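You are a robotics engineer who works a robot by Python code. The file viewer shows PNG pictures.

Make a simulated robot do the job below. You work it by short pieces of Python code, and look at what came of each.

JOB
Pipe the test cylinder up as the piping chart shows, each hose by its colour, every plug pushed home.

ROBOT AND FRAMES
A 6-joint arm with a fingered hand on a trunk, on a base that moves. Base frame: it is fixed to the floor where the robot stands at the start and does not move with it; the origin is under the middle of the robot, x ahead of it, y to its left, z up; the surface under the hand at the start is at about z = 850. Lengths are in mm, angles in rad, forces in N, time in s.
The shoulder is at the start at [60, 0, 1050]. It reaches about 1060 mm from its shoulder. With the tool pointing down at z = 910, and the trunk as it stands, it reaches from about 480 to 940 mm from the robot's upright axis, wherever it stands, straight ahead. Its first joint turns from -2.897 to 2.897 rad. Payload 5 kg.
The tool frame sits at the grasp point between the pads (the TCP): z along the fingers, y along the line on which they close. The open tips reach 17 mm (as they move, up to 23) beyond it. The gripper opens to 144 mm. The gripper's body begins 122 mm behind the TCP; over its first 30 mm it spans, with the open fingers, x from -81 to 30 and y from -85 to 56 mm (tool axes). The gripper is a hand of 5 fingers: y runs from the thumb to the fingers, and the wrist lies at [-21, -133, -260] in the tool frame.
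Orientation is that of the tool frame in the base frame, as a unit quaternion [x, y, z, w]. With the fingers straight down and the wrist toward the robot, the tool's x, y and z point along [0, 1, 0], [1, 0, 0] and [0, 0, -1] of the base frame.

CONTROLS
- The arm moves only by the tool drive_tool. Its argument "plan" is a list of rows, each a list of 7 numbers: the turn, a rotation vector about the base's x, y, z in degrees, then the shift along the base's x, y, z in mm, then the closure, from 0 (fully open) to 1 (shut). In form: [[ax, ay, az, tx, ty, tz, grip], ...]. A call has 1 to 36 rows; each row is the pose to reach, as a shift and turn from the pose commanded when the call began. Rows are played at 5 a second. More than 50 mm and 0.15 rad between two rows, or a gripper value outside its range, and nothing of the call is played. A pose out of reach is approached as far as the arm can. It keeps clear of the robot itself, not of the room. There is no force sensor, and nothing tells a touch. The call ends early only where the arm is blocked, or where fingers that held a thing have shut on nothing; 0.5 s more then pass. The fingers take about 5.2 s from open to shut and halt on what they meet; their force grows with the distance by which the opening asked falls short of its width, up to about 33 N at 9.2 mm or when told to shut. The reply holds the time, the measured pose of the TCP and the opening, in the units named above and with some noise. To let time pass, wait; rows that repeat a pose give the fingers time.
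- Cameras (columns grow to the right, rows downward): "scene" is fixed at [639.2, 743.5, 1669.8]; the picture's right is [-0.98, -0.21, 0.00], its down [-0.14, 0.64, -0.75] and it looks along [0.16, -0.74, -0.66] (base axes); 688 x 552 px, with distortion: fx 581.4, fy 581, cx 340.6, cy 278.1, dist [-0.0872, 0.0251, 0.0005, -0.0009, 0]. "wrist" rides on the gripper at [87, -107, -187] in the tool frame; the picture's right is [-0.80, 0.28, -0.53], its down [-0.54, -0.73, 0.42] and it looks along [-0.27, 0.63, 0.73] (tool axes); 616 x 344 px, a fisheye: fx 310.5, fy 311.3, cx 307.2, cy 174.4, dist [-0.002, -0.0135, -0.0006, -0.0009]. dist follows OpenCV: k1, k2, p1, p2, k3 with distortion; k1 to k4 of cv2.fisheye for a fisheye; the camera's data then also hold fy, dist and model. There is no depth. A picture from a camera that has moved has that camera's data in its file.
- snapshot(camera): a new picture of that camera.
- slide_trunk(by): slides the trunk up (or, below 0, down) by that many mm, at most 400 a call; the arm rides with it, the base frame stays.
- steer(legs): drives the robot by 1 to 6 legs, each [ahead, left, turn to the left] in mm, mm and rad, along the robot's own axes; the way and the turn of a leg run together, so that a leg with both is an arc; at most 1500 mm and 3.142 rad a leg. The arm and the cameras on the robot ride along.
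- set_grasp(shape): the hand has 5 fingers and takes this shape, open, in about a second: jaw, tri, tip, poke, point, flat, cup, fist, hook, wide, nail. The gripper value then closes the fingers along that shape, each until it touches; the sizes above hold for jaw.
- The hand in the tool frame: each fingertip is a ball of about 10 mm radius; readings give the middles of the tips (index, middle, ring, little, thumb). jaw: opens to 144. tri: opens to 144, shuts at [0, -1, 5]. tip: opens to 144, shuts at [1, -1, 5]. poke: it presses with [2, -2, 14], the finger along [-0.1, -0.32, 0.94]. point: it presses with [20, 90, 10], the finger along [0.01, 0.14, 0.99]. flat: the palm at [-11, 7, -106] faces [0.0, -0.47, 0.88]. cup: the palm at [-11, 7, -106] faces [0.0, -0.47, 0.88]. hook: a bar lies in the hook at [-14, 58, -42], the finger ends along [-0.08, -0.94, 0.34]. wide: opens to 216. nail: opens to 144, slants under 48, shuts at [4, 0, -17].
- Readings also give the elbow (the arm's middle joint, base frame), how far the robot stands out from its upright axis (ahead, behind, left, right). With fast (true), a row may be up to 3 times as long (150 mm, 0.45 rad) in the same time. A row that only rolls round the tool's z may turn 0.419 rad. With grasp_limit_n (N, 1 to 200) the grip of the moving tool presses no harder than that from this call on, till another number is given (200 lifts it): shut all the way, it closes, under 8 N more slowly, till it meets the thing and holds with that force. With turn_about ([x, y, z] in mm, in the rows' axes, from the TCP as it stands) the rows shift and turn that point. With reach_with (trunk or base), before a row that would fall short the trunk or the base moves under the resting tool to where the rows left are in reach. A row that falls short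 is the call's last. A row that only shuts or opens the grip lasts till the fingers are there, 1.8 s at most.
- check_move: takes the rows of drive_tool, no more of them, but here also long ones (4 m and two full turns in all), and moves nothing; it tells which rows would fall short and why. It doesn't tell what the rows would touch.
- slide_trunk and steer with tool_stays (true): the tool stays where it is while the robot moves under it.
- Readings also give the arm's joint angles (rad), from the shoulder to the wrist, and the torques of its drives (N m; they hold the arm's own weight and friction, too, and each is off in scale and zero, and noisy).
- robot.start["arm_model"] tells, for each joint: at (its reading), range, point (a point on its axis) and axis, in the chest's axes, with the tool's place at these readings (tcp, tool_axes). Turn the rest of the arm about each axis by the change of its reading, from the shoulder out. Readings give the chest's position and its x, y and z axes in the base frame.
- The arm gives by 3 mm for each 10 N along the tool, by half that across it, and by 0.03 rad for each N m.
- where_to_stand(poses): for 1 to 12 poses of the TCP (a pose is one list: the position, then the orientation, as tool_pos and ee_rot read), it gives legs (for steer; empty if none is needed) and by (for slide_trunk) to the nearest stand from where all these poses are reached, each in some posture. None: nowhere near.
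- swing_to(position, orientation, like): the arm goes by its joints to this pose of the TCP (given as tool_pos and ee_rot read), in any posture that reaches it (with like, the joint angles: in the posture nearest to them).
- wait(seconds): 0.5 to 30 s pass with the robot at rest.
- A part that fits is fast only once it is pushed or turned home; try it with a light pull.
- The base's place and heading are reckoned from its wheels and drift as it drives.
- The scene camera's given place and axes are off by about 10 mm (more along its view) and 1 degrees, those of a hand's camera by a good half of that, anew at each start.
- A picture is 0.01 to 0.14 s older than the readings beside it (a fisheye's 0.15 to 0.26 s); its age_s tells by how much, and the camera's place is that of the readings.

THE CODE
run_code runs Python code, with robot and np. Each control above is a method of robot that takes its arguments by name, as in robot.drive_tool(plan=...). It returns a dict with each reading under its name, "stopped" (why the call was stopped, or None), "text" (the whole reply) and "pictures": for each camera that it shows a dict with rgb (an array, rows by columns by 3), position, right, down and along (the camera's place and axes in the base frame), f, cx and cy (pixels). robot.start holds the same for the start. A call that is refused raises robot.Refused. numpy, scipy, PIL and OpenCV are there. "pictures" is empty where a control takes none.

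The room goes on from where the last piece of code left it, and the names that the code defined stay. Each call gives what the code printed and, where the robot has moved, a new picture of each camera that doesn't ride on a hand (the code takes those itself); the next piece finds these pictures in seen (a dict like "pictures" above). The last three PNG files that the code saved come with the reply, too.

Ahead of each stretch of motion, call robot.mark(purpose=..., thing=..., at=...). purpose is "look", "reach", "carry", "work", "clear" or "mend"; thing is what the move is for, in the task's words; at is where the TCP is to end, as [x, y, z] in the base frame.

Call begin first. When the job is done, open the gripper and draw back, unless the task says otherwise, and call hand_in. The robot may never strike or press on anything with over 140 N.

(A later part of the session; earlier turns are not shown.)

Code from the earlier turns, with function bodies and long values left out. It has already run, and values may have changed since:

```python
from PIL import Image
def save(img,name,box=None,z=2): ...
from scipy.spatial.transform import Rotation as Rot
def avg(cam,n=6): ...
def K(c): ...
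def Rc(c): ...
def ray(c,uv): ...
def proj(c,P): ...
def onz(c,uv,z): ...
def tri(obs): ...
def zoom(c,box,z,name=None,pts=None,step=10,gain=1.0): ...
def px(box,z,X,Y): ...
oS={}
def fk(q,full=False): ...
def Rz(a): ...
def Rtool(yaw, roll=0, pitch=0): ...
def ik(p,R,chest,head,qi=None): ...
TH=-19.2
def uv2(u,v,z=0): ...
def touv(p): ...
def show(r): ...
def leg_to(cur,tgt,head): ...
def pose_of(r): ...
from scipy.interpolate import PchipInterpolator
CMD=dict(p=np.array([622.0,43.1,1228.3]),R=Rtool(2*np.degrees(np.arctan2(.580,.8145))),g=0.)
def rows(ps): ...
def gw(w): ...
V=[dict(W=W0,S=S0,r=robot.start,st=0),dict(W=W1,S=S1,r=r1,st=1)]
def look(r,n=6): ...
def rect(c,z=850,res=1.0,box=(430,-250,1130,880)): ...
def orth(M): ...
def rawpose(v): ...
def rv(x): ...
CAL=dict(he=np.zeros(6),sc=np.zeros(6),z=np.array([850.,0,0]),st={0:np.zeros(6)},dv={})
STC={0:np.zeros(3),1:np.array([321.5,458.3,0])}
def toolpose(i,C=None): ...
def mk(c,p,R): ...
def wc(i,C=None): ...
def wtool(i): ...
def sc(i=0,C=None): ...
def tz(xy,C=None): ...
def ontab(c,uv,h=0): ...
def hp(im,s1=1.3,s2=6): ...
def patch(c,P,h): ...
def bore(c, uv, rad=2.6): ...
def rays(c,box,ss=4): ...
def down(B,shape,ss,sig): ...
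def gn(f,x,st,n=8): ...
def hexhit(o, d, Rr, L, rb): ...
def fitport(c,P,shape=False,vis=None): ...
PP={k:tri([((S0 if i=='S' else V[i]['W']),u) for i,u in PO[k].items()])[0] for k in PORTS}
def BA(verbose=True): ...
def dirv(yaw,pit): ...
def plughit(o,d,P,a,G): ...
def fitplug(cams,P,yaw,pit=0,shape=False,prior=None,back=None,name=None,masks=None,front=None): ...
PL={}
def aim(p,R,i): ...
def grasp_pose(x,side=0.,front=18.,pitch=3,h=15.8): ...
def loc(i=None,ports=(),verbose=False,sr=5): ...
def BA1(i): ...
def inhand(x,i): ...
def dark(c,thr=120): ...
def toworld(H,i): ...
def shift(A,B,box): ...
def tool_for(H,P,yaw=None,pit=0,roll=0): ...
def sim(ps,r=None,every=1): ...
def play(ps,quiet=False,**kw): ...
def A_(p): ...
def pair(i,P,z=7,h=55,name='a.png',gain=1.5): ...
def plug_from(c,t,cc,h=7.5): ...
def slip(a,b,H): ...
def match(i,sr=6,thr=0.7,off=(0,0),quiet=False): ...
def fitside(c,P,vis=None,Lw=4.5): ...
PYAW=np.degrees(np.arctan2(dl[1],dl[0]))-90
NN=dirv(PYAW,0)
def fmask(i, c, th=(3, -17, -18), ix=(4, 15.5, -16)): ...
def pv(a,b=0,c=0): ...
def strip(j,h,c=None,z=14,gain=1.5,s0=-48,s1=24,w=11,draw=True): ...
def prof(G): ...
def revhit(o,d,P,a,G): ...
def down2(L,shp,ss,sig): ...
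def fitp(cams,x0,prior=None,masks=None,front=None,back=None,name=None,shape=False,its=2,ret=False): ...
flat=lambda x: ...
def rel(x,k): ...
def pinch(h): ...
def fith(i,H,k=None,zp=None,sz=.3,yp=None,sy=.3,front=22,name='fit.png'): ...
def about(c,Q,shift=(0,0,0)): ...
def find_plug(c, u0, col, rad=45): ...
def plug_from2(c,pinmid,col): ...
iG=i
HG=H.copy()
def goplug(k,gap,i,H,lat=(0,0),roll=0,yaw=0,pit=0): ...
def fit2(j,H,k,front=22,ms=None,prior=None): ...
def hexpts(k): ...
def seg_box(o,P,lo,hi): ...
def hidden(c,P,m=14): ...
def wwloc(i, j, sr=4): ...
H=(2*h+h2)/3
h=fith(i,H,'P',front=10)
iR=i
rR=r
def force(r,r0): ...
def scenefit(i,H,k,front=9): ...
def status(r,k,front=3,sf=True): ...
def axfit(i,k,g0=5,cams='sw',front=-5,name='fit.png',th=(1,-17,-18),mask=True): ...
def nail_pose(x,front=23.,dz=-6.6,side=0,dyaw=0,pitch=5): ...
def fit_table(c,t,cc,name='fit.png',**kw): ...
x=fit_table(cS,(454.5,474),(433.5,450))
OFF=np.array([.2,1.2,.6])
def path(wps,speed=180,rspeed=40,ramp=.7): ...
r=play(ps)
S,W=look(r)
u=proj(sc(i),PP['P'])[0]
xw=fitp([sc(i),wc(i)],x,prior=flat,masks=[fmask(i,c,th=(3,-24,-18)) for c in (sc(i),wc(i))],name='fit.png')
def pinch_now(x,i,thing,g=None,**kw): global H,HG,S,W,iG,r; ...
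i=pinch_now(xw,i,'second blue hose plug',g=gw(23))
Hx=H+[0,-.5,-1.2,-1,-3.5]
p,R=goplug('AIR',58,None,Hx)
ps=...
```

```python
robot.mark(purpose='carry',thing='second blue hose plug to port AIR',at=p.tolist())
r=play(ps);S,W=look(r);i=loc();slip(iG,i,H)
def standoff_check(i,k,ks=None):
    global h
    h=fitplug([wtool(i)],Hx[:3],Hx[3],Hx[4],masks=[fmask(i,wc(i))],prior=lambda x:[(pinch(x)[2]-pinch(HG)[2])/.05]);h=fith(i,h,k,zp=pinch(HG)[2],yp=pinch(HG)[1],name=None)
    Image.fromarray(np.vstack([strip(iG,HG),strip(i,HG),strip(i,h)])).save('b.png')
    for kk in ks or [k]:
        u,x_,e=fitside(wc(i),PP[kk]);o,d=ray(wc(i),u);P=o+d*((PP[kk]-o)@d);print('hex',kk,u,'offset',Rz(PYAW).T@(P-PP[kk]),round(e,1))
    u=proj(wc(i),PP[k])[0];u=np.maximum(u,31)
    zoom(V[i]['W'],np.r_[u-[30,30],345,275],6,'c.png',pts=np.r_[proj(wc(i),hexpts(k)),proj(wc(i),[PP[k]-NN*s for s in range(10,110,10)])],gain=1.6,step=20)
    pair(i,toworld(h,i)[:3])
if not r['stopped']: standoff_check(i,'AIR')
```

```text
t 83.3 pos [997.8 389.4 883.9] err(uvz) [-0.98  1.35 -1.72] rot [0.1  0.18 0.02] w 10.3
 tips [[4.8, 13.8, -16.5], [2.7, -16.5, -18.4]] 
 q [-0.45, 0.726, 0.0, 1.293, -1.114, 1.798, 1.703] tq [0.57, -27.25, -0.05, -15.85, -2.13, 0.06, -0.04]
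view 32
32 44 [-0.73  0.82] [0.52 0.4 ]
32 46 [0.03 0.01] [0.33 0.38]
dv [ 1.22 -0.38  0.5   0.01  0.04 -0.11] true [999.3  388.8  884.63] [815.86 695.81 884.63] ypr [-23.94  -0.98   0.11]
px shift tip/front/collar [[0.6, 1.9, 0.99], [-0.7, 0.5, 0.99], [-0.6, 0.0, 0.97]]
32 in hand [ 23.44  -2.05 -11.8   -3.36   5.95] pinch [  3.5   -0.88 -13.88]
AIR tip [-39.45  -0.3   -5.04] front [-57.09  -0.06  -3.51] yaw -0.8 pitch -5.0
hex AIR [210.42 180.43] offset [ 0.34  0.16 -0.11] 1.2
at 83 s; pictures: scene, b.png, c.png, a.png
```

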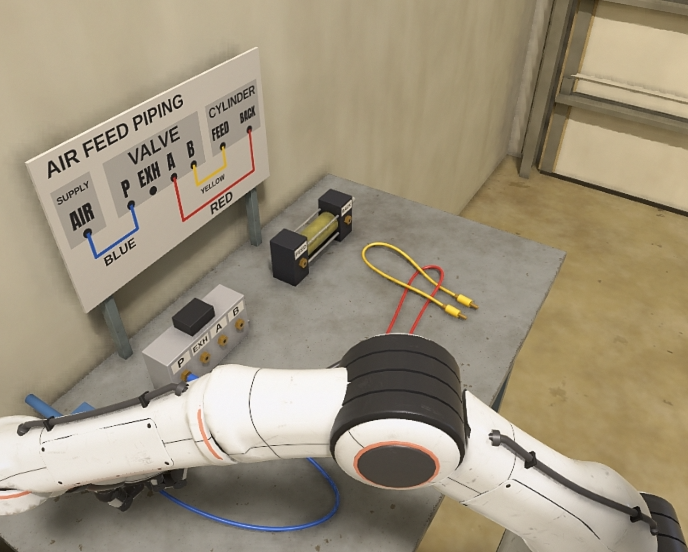

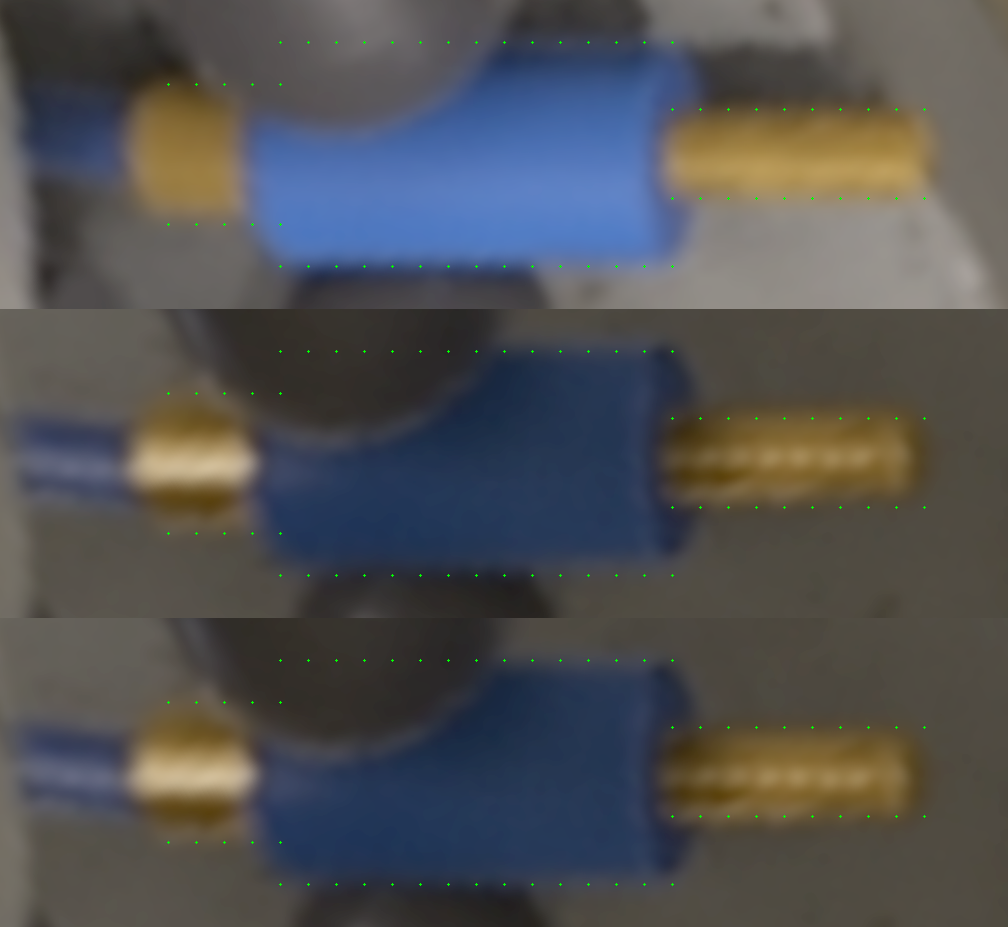

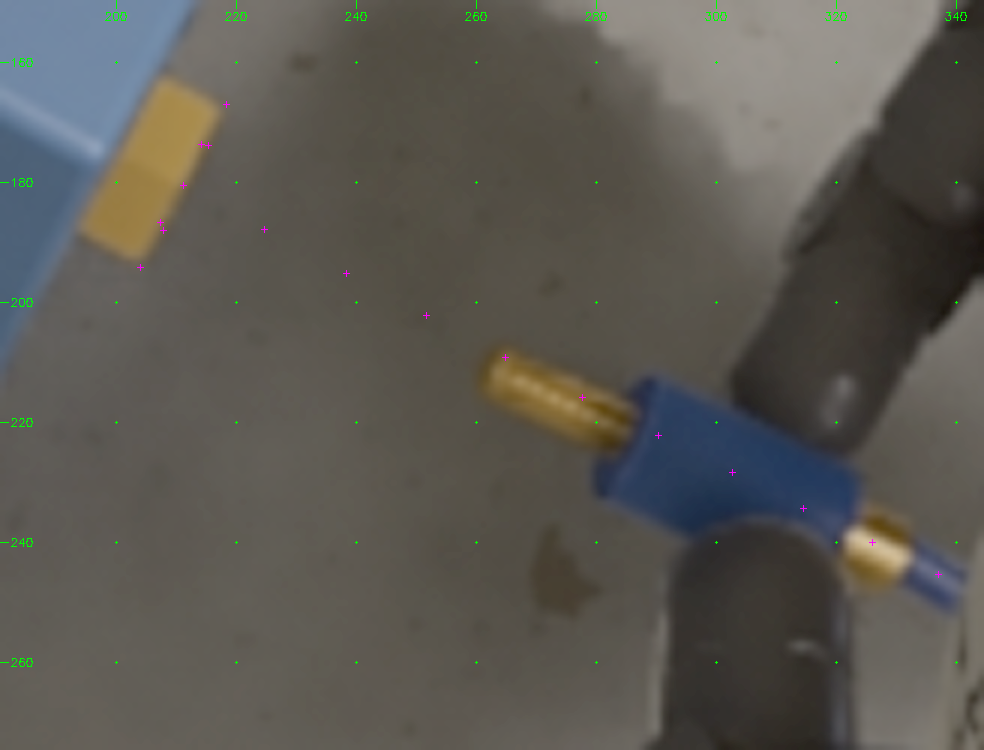

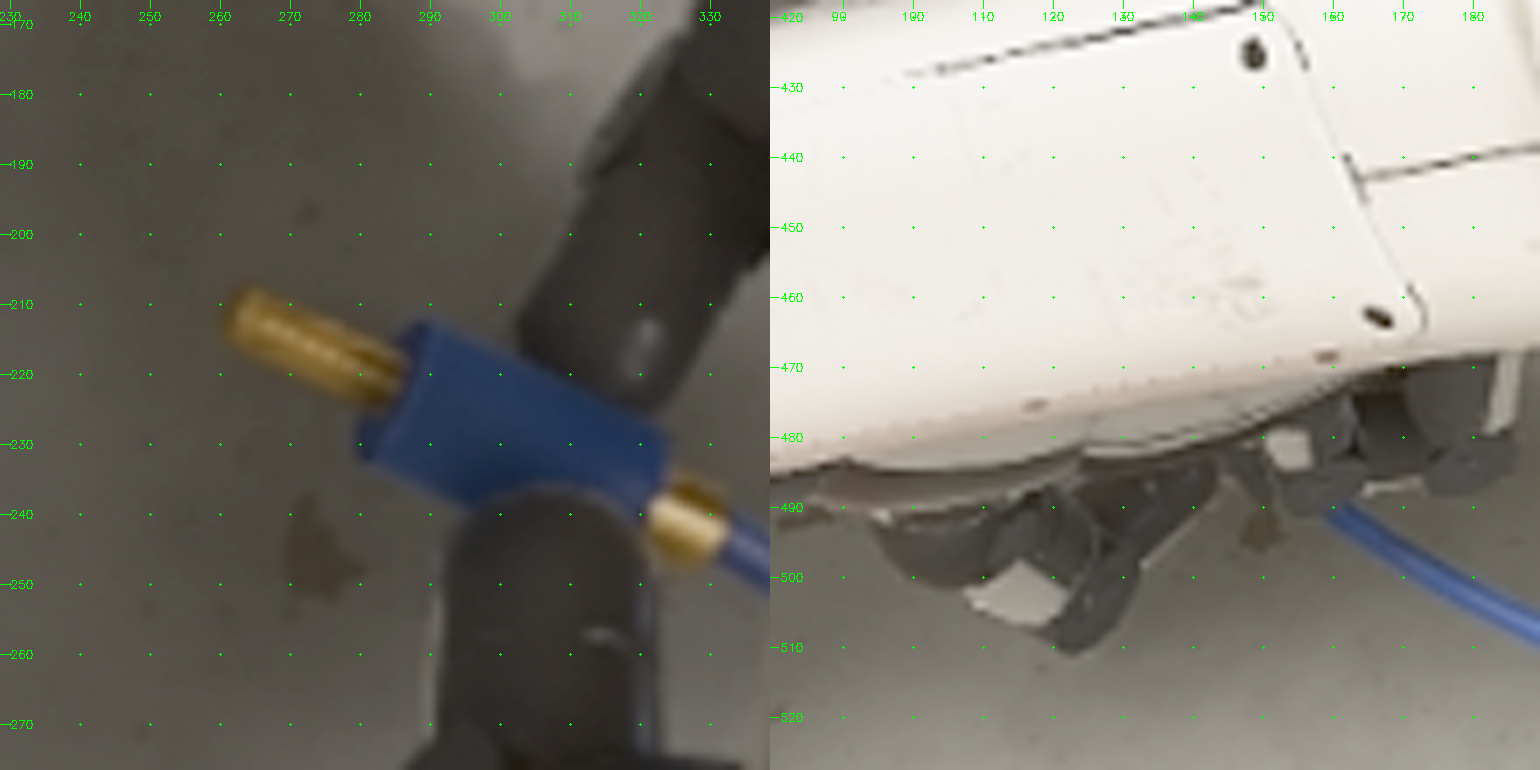

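```python
def fitpit(i,h,pit,k,front=22):
    zp=pinch(HG)[2]+.1
    h=fitp([wtool(i)],h,prior=lambda x:[(pinch(x)[2]-zp)/.05,(x[4]-pit)/.05],front=[front],masks=[fmask(i,wc(i))]);print('in hand',h,pinch(h));rel(toworld(h,i),k);return h
H=fitpit(i,h,5.2,'AIR');iS=i
def to_mouth(k,thing,lat=(0,0),roll=0,sf=True):
    global r,S,W,iR,rR,h
    p,R=goplug(k,21,iS,H,lat=lat,roll=roll)
    robot.mark(purpose='carry',thing=thing,at=p.tolist())
    r=play(path([(p-NN*10,R,1.),(p,R,1.,15)],speed=35,rspeed=15,ramp=.5));S,W=look(r);i=loc();wwloc(i,iS);slip(iS,i,H);rel(toworld(H,i),k);h=fitpit(i,H,H[4],k,front=10)
    if sf: scenefit(i,H,k)
    pair(i,toworld(H,i)[:3],z=10,h=38);Image.fromarray(np.vstack([strip(iS,H),strip(i,H)])).save('b.png');iR=i;rR=r;return i
i=to_mouth('AIR','second blue hose plug to port AIR',lat=(.15,-.1),sf=False)
```

```text
in hand [ 23.52  -2.27 -12.13  -3.62   5.21] [  3.5   -1.   -13.96]
AIR tip [-39.34  -0.01  -4.48] front [-57.     0.14  -3.18] yaw -0.5 pitch -4.2
t 85.4 pos [1034.1  375.8  886.4] err(uvz) [ 0.79  1.05 -0.61] rot [ 0.06  0.24 -0.04] w 9.9
 tips [[4.8, 13.8, -16.5], [3.2, -16.8, -18.7]] 
 q [-0.44, 0.775, 0.0, 1.21, -1.136, 1.758, 1.735] tq [0.5, -27.5, -0.04, -16.1, -2.36, -0.07, -0.22]
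view 33
33 16 [0.33 0.59] [0.42 0.26]
33 19 [ 0.16 -0.04] [0.3  0.27]
dv [-0.3  -0.35  0.21 -0.03 -0.03 -0.03] true [1033.81  375.54  886.93] [852.8  694.64 886.93] ypr [-23.41  -5.26   0.28]
ww 33 med 0.072 dv [-0.38 -0.37  0.17 -0.06 -0.05  0.01] true-cmd [ 0.52  0.66 -0.12]
px shift tip/front/collar [[0.3, -0.9, 0.98], [0.3, -0.4, 0.99], [-0.1, -0.1, 1.0]]
AIR tip [-3.42 -0.41  0.82] front [-21.12  -0.43   0.79] yaw 0.1 pitch 0.1
in hand [ 23.79  -1.86 -12.11  -1.85   5.2 ] [  3.5   -1.21 -13.96]
AIR tip [-3.19 -1.37  0.82] front [-20.88  -0.85   0.8 ] yaw -1.7 pitch 0.1
at 86 s; pictures: scene, a.png, b.png
```

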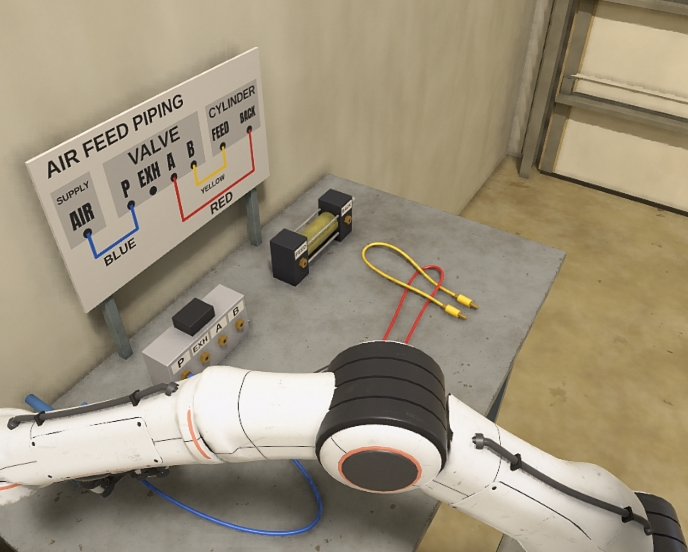

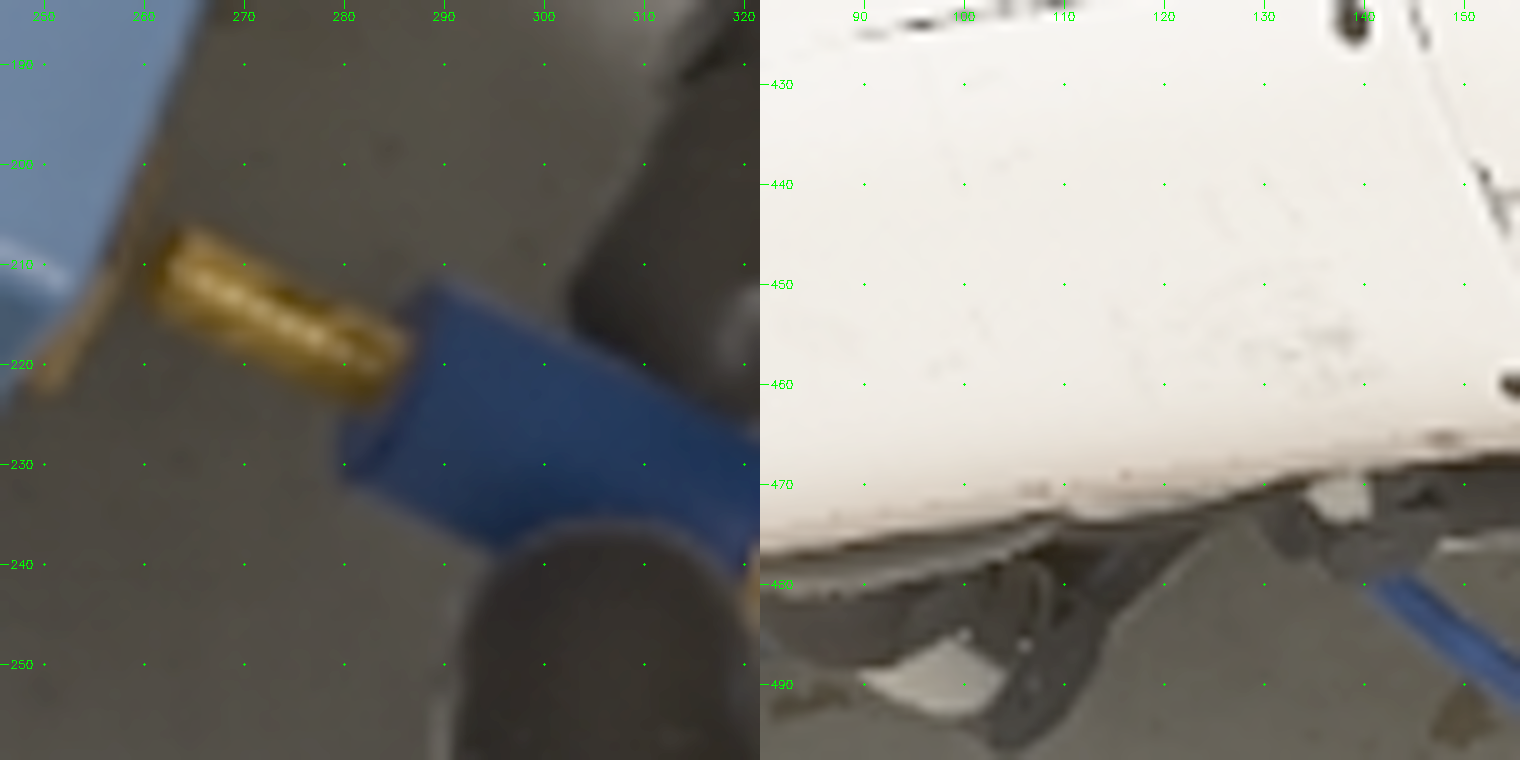

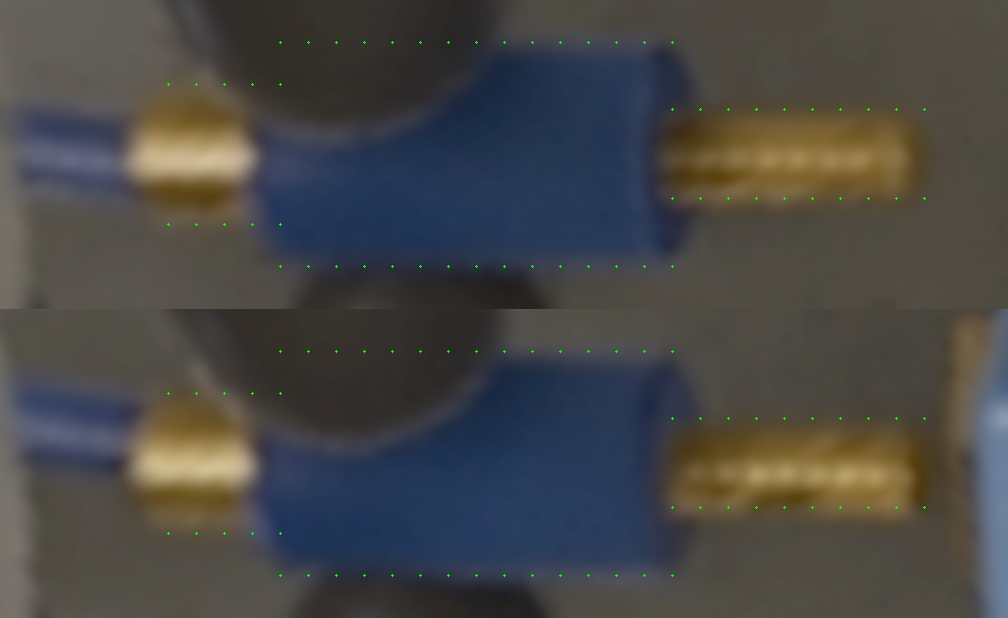

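```python
def enter(k,thing,corr,dyaw=0,dist=6.4,sf=True):
    global r,S,W
    tip=CMD['p']+CMD['R']@(H[:3]+17.7*dirv(H[3],H[4]));p0,R=about(tip,Rz(dyaw),pv(0,*corr))
    robot.mark(purpose='work',thing=thing,at=(p0+pv(20)).tolist())
    r=play([(p0+pv(s*dist/6.4),R,1.) for s in (0.8,1.8,3,4.4,5.6,6.3,6.4)]);S,W=look(r,4);i=len(V)-1;CAL['dv'][i]=np.zeros(6);wwloc(i,iR);slip(iR,i,H);F=force(r,rR);rel(toworld(H,i),k)
    if sf: scenefit(i,H,k,5)
    pair(i,toworld(H,i)[:3],z=10,h=38);Image.fromarray(np.vstack([strip(iR,H),strip(i,H)])).save('b.png');return i
H=h
i=enter('AIR','second blue hose plug into port AIR',(1.4,-.75),1.3,sf=False)
```

```text
t 87.0 pos [1039.7  374.8  885.2] err(uvz) [-0.01  1.53 -1.06] rot [ 0.02  0.37 -0.04] w 9.9
 tips [[4.8, 13.8, -16.5], [3.2, -16.8, -18.7]] 
 q [-0.436, 0.784, 0.0, 1.199, -1.14, 1.745, 1.717] tq [0.12, -28.79, 0.01, -15.96, -2.7, -0.19, 0.05]
view 34
ww 61 med 0.084 dv [-0.31 -0.85  0.55 -0.08 -0.05 -0.01] true-cmd [-0.02  0.35 -0.29]
px shift tip/front/collar [[5.0, 3.2, 0.82], [-0.4, 0.0, 0.99], [-0.9, 0.1, 1.0]]
push force (in,left,up) [ 0.1 -0.5  1.5]
AIR tip [ 2.7  -0.21 -0.19] front [-15.    -0.1   -0.18] yaw -0.3 pitch -0.0
at 87 s; pictures: scene, a.png, b.png
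```

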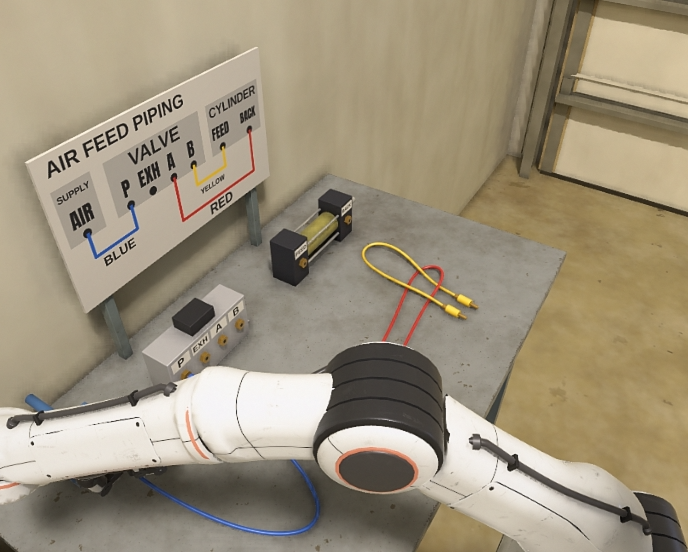

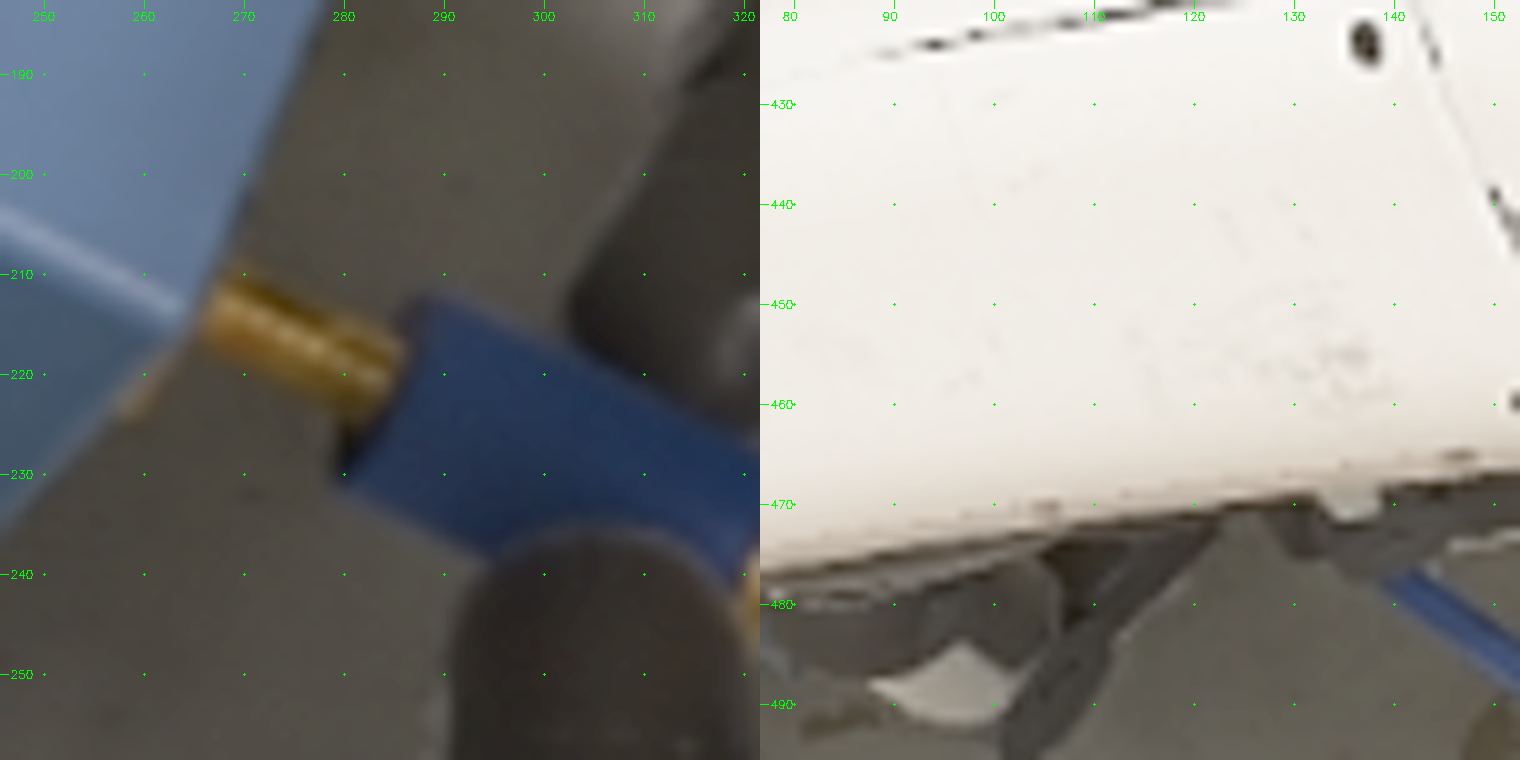

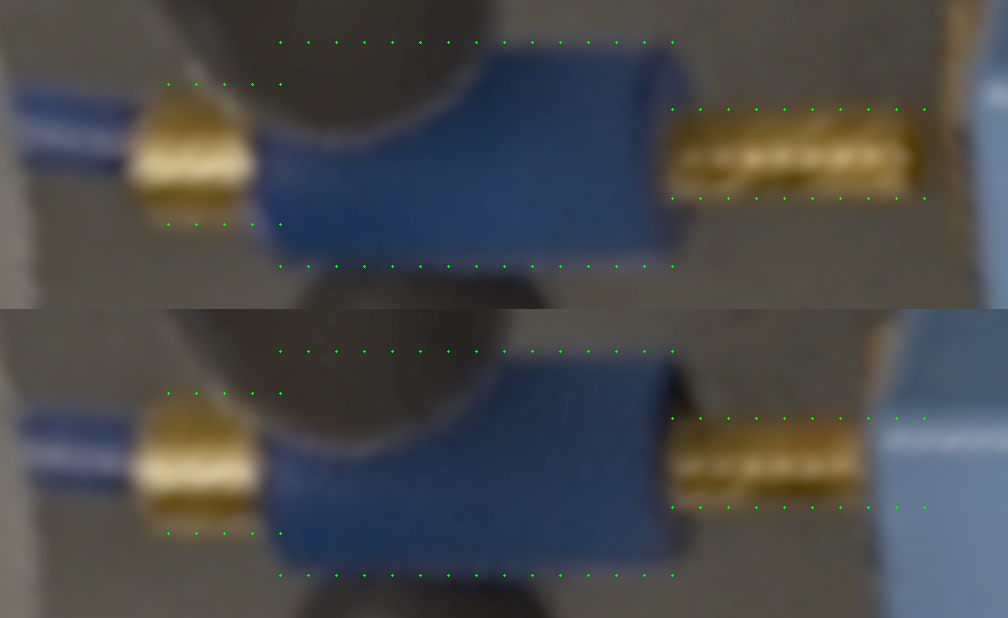

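```python
def press(k,thing,dist=18.5,cams='w'):
    global r
    p0=CMD['p'].copy();R=CMD['R'];robot.mark(purpose='work',thing=thing,at=(p0+pv(dist)).tolist())
    r=play([(p0+pv(s*dist),R,1.) for s in ((.1,.25,.42,.58,.74,.87,.97,1) if dist>9 else (.3,.65,.92,1))],grasp_limit_n=30);i=status(r,k,sf=False)
    for c in cams: axfit(i,k,4.2,c,front=-8,th=(2,-17,-18))
    return i
i=press('AIR','second blue hose plug home in AIR')
```

```text
t 88.7 pos [1051.3  369.   886.2] err(uvz) [-5.64  0.06 -0.06] rot [ 0.02  0.25 -0.4 ] w 7.9
 tips [[4.0, 13.7, -15.6], [2.1, -14.7, -19.2]] 
 q [-0.428, 0.829, 0.0, 1.121, -1.154, 1.78, 1.682] tq [1.67, -30.34, -0.33, -22.17, -5.27, -4.91, 0.54]
view 35
ww 52 med 0.084 dv [-0.81  0.21  0.1   0.02  0.09  0.08] true-cmd [-6.44  0.07  0.13]
px shift tip/front/collar [[5.0, -5.0, 0.5], [5.0, 4.0, 0.61], [2.3, -0.2, 0.99]]
push force (in,left,up) [21.3  1.8 -0.5]
AIR tip [14.8  -0.74  0.19] front [-2.9  -0.53  0.22] yaw -0.7 pitch -0.1
35 w AIR tip [13.41  0.06 -0.01] front [-4.28 -0.15  0.06] yaw 0.7 pitch -0.2
at 89 s; pictures: scene, a.png, fit.png
```

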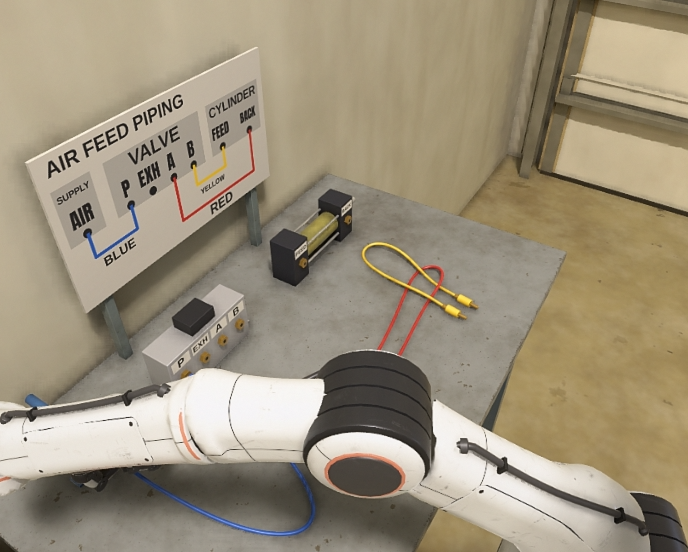

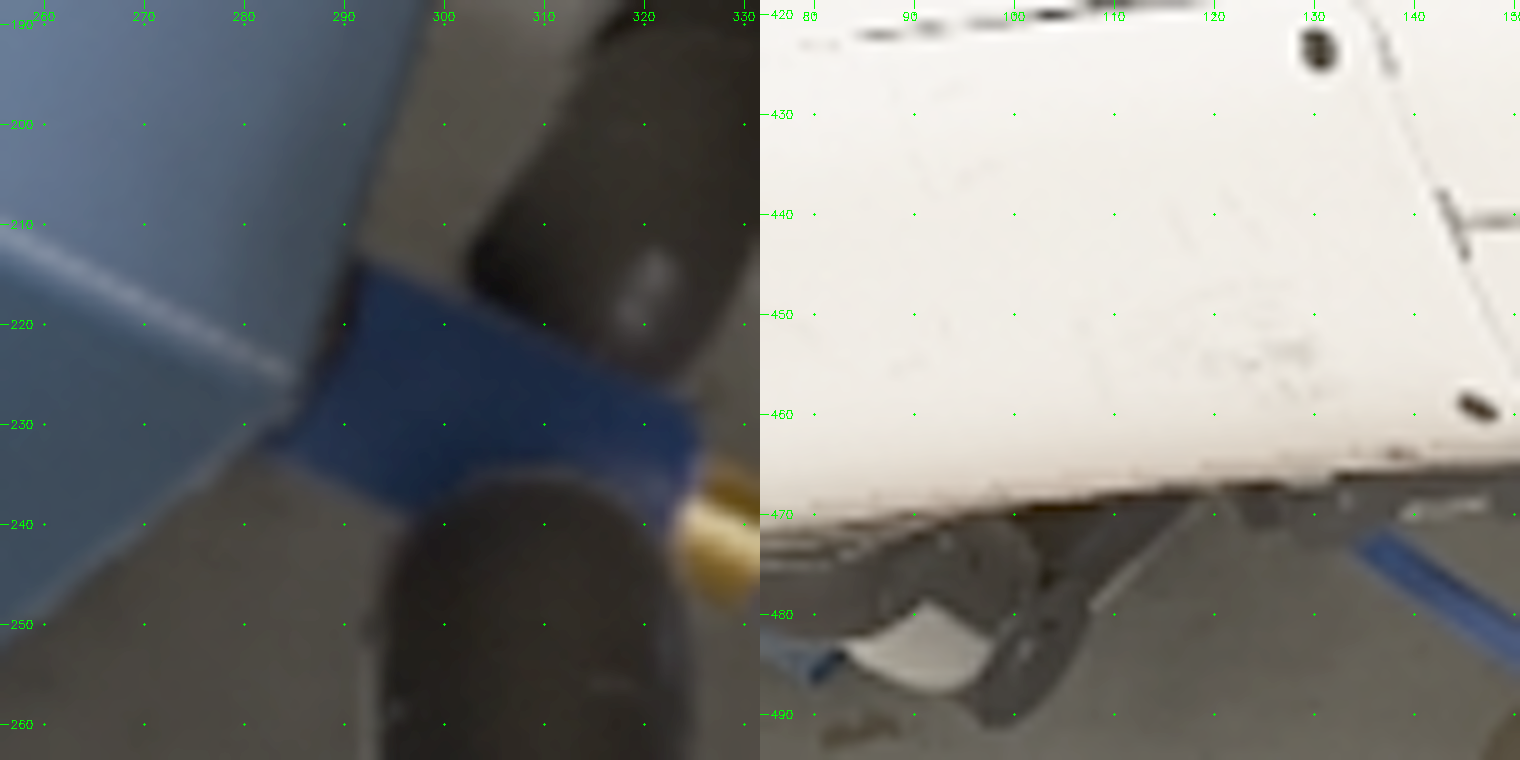

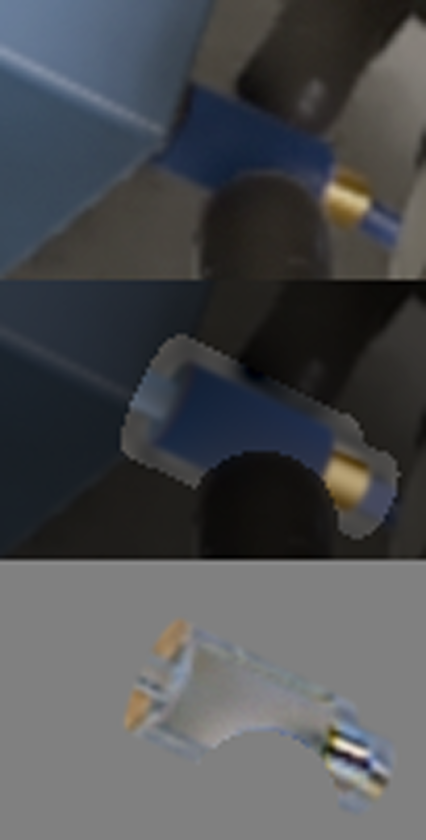

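```python
def pull(k,thing,dist=11.5,cams='w'):
    global r
    p0=CMD['p'].copy();R=CMD['R'];robot.mark(purpose='work',thing='light pull on '+thing,at=(p0+pv(-dist)).tolist())
    r=play([(p0+pv(-s*dist),R,1.) for s in (.25,.55,.82,.97,1)]);i=status(r,k,sf=False)
    for c in cams: axfit(i,k,4.2,c,front=-8,th=(2,-17,-18),name=None)
    return i
i=pull('AIR','the blue plug in AIR')
```

```text
t 89.8 pos [1049.7  371.   886. ] err(uvz) [ 3.69  1.3  -0.26] rot [-0.03  0.15  0.07] w 8.0
 tips [[4.0, 13.7, -15.6], [3.6, -16.2, -17.1]] 
 q [-0.431, 0.81, 0.0, 1.152, -1.148, 1.759, 1.696] tq [-0.26, -26.82, 0.13, -14.51, -1.82, 1.84, -0.51]
view 36
ww 51 med 0.09200000000000001 dv [-0.26 -1.26 -0.23 -0.1  -0.06 -0.09] true-cmd [ 4.01  0.11 -0.38]
px shift tip/front/collar [[5.0, -5.0, 0.48], [5.0, 4.0, 0.28], [-0.2, -0.9, 0.99]]
push force (in,left,up) [-7.9 -1.1  1.8]
AIR tip [13.66 -0.43 -0.09] front [-4.04 -0.33 -0.16] yaw -0.3 pitch 0.2
36 w AIR tip [14.24 -0.01 -0.02] front [-3.46  0.03  0.04] yaw -0.1 pitch -0.2
at 90 s; pictures: scene, a.png
```

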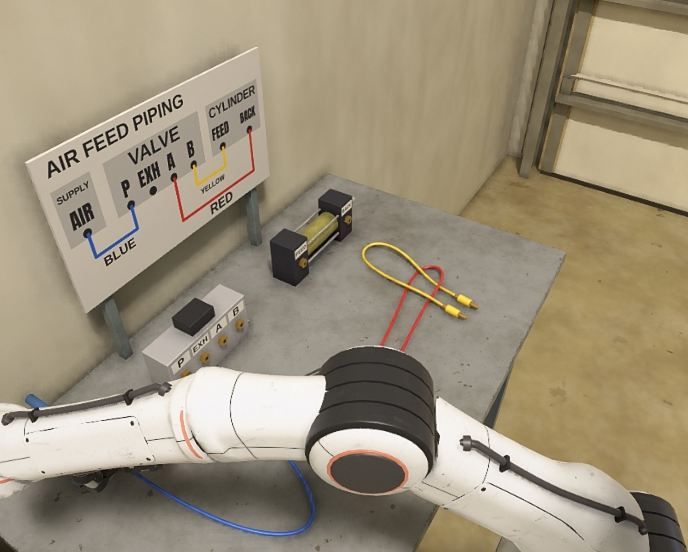

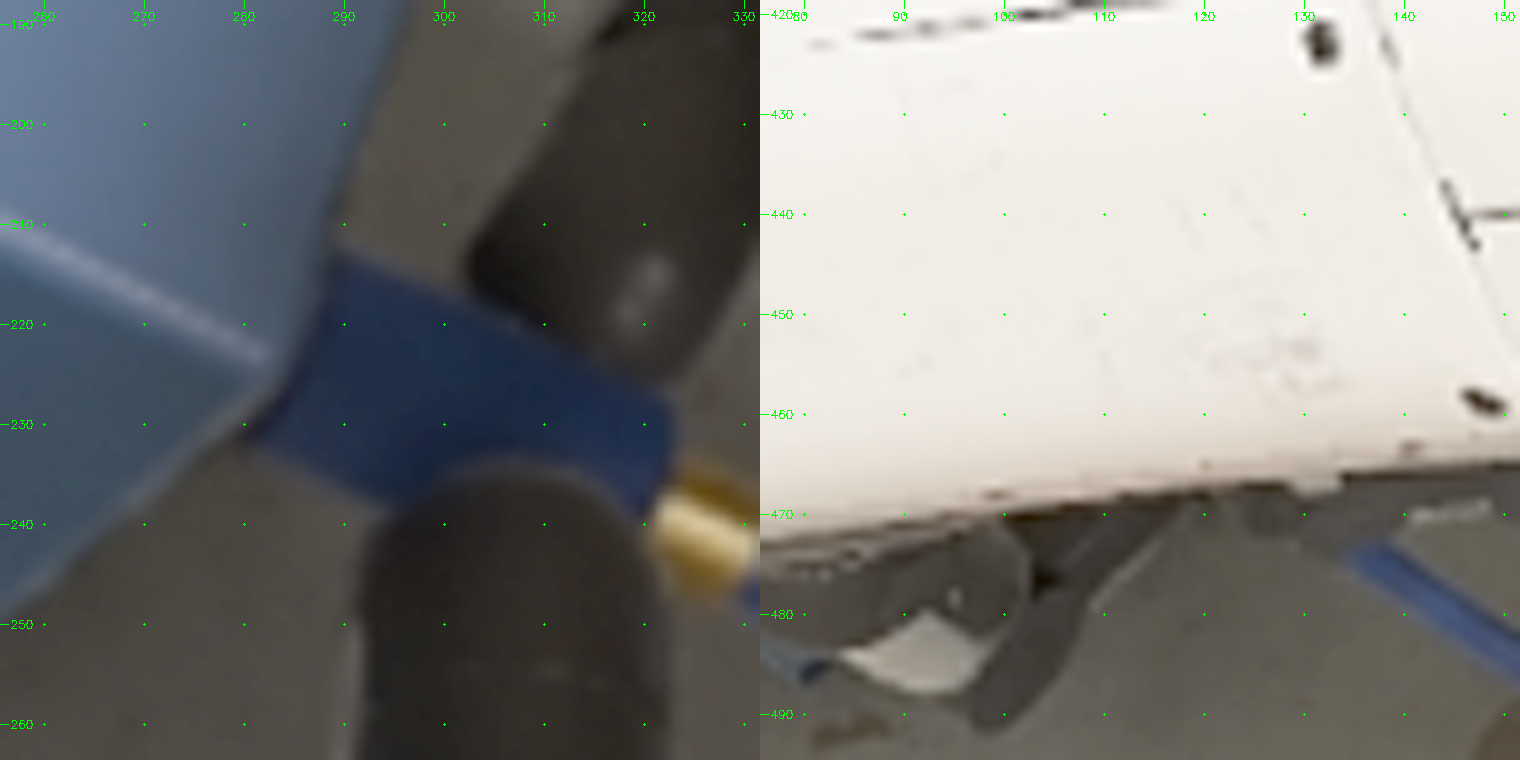

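```python
cS=sc(0)
for k in ['R1','R2','Y1','Y2']: PL[k]=fit_table(sc(30),oS[k+'t'],oS[k+'c'],name=None)
poses={'R1':nail_pose(PL['R1']),'R2':nail_pose(PL['R2'],side=-26,dyaw=12),'R2a':nail_pose(PL['R2']),'Y1':nail_pose(PL['Y1']),'Y2':nail_pose(PL['Y2'])}
for k,ro in [('A',-12),('B',0),('FEED',0),('BACK',0)]: poses[k]=tool_for(H,PP[k]+3*NN,roll=ro)
for u,v,z in [(130,240,1050),(140,240,950),(150,240,930),(130,270,950),(110,280,1000),(150,200,950)]:
    print(u,v,z)
    for k,(p,R) in poses.items():
        q,e=ik(p,R,uv2(u,v,z),TH,np.array([0,.5,0,1.5,-1,1,1]) if k[0]!='Y' else None);print('  ',k,q,round(e,1))
```

```text
plug [752.96 178.46 857.76  75.13   0.  ] [652.39 416.16 857.76]
plug [713.88 188.19 857.71  75.74   0.  ] [612.29 412.49 857.71]
plug [571.99 -95.56 857.57 150.43   0.  ] [571.61  97.86 857.57]
plug [ 550.14 -131.07  857.55  150.27    0.  ] [562.65  57.14 857.55]
130 240 1050
   R1 [-0.3   0.07  0.    2.42 -1.94  0.09  2.13] 0.0
   R2 [-0.23 -0.06  0.    2.57  1.68  0.13 -1.74] 4.1
   R2a [-0.32 -0.02  0.    2.53 -2.09  0.1   2.28] 0.0
   Y1 [ 0.61  0.45  0.    1.89  0.17  1.49 -2.72] 0.0
   Y2 [ 0.68  0.49  0.    1.83  0.11  1.55 -2.78] 0.0
   A [-0.51  1.1   0.    0.72 -1.5   2.14  1.45] 0.0
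   B [-0.39  0.88  0.    1.03 -1.17  1.78  1.62] 0.0
   FEED [-0.09  0.71  0.    1.32 -1.11  1.44  1.61] 0.0
   BACK [ 0.19  0.73  0.    1.29 -1.08  1.25  1.47] 0.0
140 240 950
   R1 [-0.31 -0.17  0.    2.37 -0.36  0.33  0.42] 0.0
   R2 [-0.24 -0.35  0.    2.52  0.24  0.37 -0.4 ] 0.0
   R2a [-0.33 -0.29  0.    2.47 -0.37  0.34  0.43] 0.0
   Y1 [ 0.62  0.28  0.    1.85  0.04  1.72 -2.71] 0.0
   Y2 [ 0.69  0.32  0.    1.79 -0.02  1.79 -2.78] 0.0
   A [-0.52  1.    0.    0.65 -1.66  2.35  1.2 ] 0.0
   B [-0.4   0.78  0.    0.95 -1.27  1.99  1.42] 0.0
   FEED [-0.09  0.6   0.    1.26 -1.15  1.62  1.43] 0.0
   BACK [ 0.19  0.61  0.    1.23 -1.08  1.41  1.28] 0.0
150 240 930
   R1 [-0.31 -0.23  0.    2.37 -0.34  0.4   0.37] 0.0
   R2 [-0.25 -0.42  0.    2.52  0.15  0.44 -0.34] 0.0
   R2a [-0.34 -0.35  0.    2.47 -0.36  0.42  0.38] 0.0
   Y1 [ 0.63  0.23  0.    1.86  0.01  1.78 -2.72] 0.0
   Y2 [ 0.7   0.28  0.    1.79 -0.05  1.84 -2.79] 0.0
   A [-0.53  0.95  0.    0.7  -1.67  2.37  1.18] 0.0
   B [-0.4   0.74  0.    0.98 -1.28  2.02  1.4 ] 0.0
   FEED [-0.1   0.55  0.    1.28 -1.16  1.64  1.4 ] 0.0
   BACK [ 0.19  0.57  0.    1.25 -1.08  1.43  1.25] 0.0
130 270 950
   R1 [-0.21 -0.16  0.    2.36 -0.14  0.31  0.14] 0.0
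   R2 [-0.13 -0.33  0.    2.51  0.41  0.41 -0.67] 0.0
   R2a [-0.22 -0.28  0.    2.47 -0.14  0.33  0.14] 0.0
   Y1 [ 0.65  0.34  0.    1.76  0.    1.77 -2.74] 0.0
   Y2 [ 0.72  0.39  0.    1.69 -0.06  1.84 -2.81] 0.0
   A [-0.48  0.97  0.    0.71 -1.61  2.27  1.24] 0.0
   B [-0.35  0.78  0.    0.97 -1.25  1.95  1.41] 0.0
   FEED [-0.05  0.62  0.    1.22 -1.14  1.59  1.39] 0.0
   BACK [ 0.23  0.67  0.    1.15 -1.07  1.41  1.22] 0.0
110 280 1000
   R1 [-0.17 -0.02  0.    2.36  0.03  0.14  0.03] 0.0
   R2 [-0.09 -0.17  0.    2.51  0.87  0.28 -1.11] 0.0
   R2a [-0.18 -0.13  0.    2.47  0.07  0.14 -0.01] 0.0
   Y1 [ 0.64  0.46  0.    1.72  0.05  1.68 -2.74] 0.0
   Y2 [ 0.71  0.51  0.    1.65 -0.01  1.75 -2.8 ] 0.0
   A [-0.45  1.06  0.    0.67 -1.56  2.18  1.31] 0.0
   B [-0.33  0.86  0.    0.94 -1.21  1.86  1.47] 0.0
   FEED [-0.03  0.72  0.    1.19 -1.12  1.52  1.45] 0.0
   BACK [ 0.24  0.77  0.    1.09 -1.06  1.35  1.27] 0.0
150 200 950
   R1 [-0.43 -0.16  0.    2.35 -0.59  0.37  0.72] 0.0
   R2 [-0.39 -0.34  0.    2.51 -0.05  0.34  0.01] 0.0
   R2a [-0.47 -0.27  0.    2.45 -0.62  0.39  0.75] 0.0
   Y1 [ 0.56  0.2   0.    1.95  0.1   1.66 -2.65] 0.0
   Y2 [ 0.64  0.24  0.    1.9   0.04  1.72 -2.73] 0.0
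   A [-0.57  1.1   0.    0.48 -1.8   2.53  1.05] 0.0
   B [-0.46  0.82  0.    0.9  -1.3   2.07  1.41] 0.0
   FEED [-0.16  0.58  0.    1.29 -1.16  1.66  1.47] 0.0
   BACK [ 0.13  0.56  0.    1.31 -1.09  1.43  1.34] 0.0
at 90 s; pictures: none, as the robot has not moved
```

```python
def release_rows(w=26.5,fwd=3.):
    p=CMD['p']+pv(fwd);return [(p,CMD['R'],gw(w-3)),(p,CMD['R'],gw(w))]
def chain(pre,wps,**kw):
    old=dict(CMD);CMD.update(p=pre[-1][0],R=pre[-1][1],g=pre[-1][2]);ps=pre+path(wps,**kw);CMD.update(old);return ps
g=gw(26.5)
ps=chain(release_rows(),[(CMD['p']+pv(-3,0,24),CMD['R'],g,55),(uv2(765,600,1030),Rtool(30,0,3),g),(uv2(680,470,1080),Rtool(95,0,3),g),(uv2(605,390,1070),Rtool(150,-1.5,5),g)],speed=180,rspeed=42);sim(ps,every=4)
robot.mark(purpose='clear',thing='blue hose plug in AIR',at=ps[-1][0].tolist())
r=play(ps,grasp_limit_n=12);S,W=look(r);i=loc();axfit(i,'AIR',4,'s',front=4,name=None,mask=False);axfit(i,'P',4,'s',front=4,name=None,mask=False)
save(S['rgb'],'s.png',z=1.5)
if not r['stopped']:
    rb=r;robot.mark(purpose='reach',thing='yellow hose plug',at=uv2(595,100,970).tolist())
    r=robot.steer(legs=[[-10.,-298.,0.]]);show(r)
    r=robot.slide_trunk(by=-100.);show(r)
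    STAND=2;STC[2]=np.r_[r['robot x, y, heading'][:2],0];p,R=pose_of(r);CMD.update(p=p,R=R);r['cmd']=dict(CMD)
    S,W=look(r);save(W['rgb'],'w.png')
```

```text
0 [869. 694. 886.] [-0.43  0.8   0.    1.17 -1.14  1.75  1.71] 0.0 0.02
4 [865. 695. 902.] [-0.43  0.78  0.    1.17 -1.15  1.77  1.69] 0.0 0.02
8 [820. 657. 974.] [-0.4   0.38  0.    1.62 -1.11  1.39  1.48] 0.0 0.14
12 [ 754.  586. 1038.] [-0.21 -0.06  0.    1.99 -0.84  0.92  0.91] 0.0 0.19
16 [ 712.  519. 1070.] [ 0.16 -0.22  0.    2.07  0.    0.77 -0.44] 0.0 0.4
20 [ 670.  458. 1080.] [ 0.48 -0.12  0.    1.95  0.3   1.28 -1.61] 0.0 0.24
24 [ 626.  410. 1076.] [ 0.63  0.08  0.    1.75  0.05  1.85 -2.39] 0.0 0.18
28 [ 605.  390. 1070.] [ 0.64  0.17  0.    1.67 -0.14  2.09 -2.74] 0.0 0.01
t 97.5 pos [ 699.6  170.4 1067.8] err(uvz) [-0.35  1.   -2.2 ] rot [-0.13 -0.04 -0.34] w 27.4
 tips [[2.8, 23.9, -14.9], [2.7, -25.1, -17.8]] 
 q [0.635, 0.164, 0.0, 1.67, -0.133, 2.07, -2.726] tq [-0.7, -16.85, -0.14, -17.39, 2.68, 2.38, -0.2]
view 37
37 42 [-0.29 -0.25] [0.36 0.51]
37 45 [-0.03 -0.09] [0.33 0.4 ]
dv [-0.34 -0.12  1.52 -0.07 -0.13  0.08] true [ 699.11  170.11 1069.43] [ 604.28  390.56 1069.43] ypr [149.77  -4.75  -1.39]
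37 s AIR tip [12.94  0.05  0.04] front [-4.76 -0.16  0.06] yaw 0.7 pitch -0.0
37 s P tip [13.62 -0.05  0.03] front [-4.08 -0.04  0.  ] yaw -0.0 pitch 0.1
stopped None
time 99.6
tool_pos [593.3, -101.5, 1068.7]
ee_rot [0.262, 0.964, 0.023, -0.038]
grip_width 27.4
fingertips [[2.8, 23.9, -14.9], [-11.4, -5.4, -66.4], [-36.0, -9.9, -79.3], [-51.8, -11.5, -87.4], [2.7, -25.1, -17.8]]
joint angles [0.635, 0.164, 0.0, 1.67, -0.133, 2.07, -2.726]
joint torques [0.89, -16.19, -0.25, -16.69, 2.41, 2.22, -0.28]
robot x, y, heading [217.8, 186.8, -0.333]
chest position [218.4, 188.7, 1050.5]
stopped None
time 101.3
tool_pos [594.9, -102.2, 969.6]
ee_rot [0.261, 0.964, 0.022, -0.038]
grip_width 27.4
fingertips [[2.8, 23.9, -14.9], [-11.4, -5.4, -66.4], [-36.0, -9.9, -79.3], [-51.8, -11.5, -87.4], [2.7, -25.1, -17.8]]
joint angles [0.635, 0.164, 0.0, 1.669, -0.133, 2.07, -2.724]
joint torques [-0.46, -17.34, -0.08, -16.43, 2.72, 2.28, -0.14]
robot x, y, heading [217.8, 186.8, -0.333]
chest position [219.2, 188.8, 950.9]
view 38
at 101 s; pictures: scene, s.png, w.png
```

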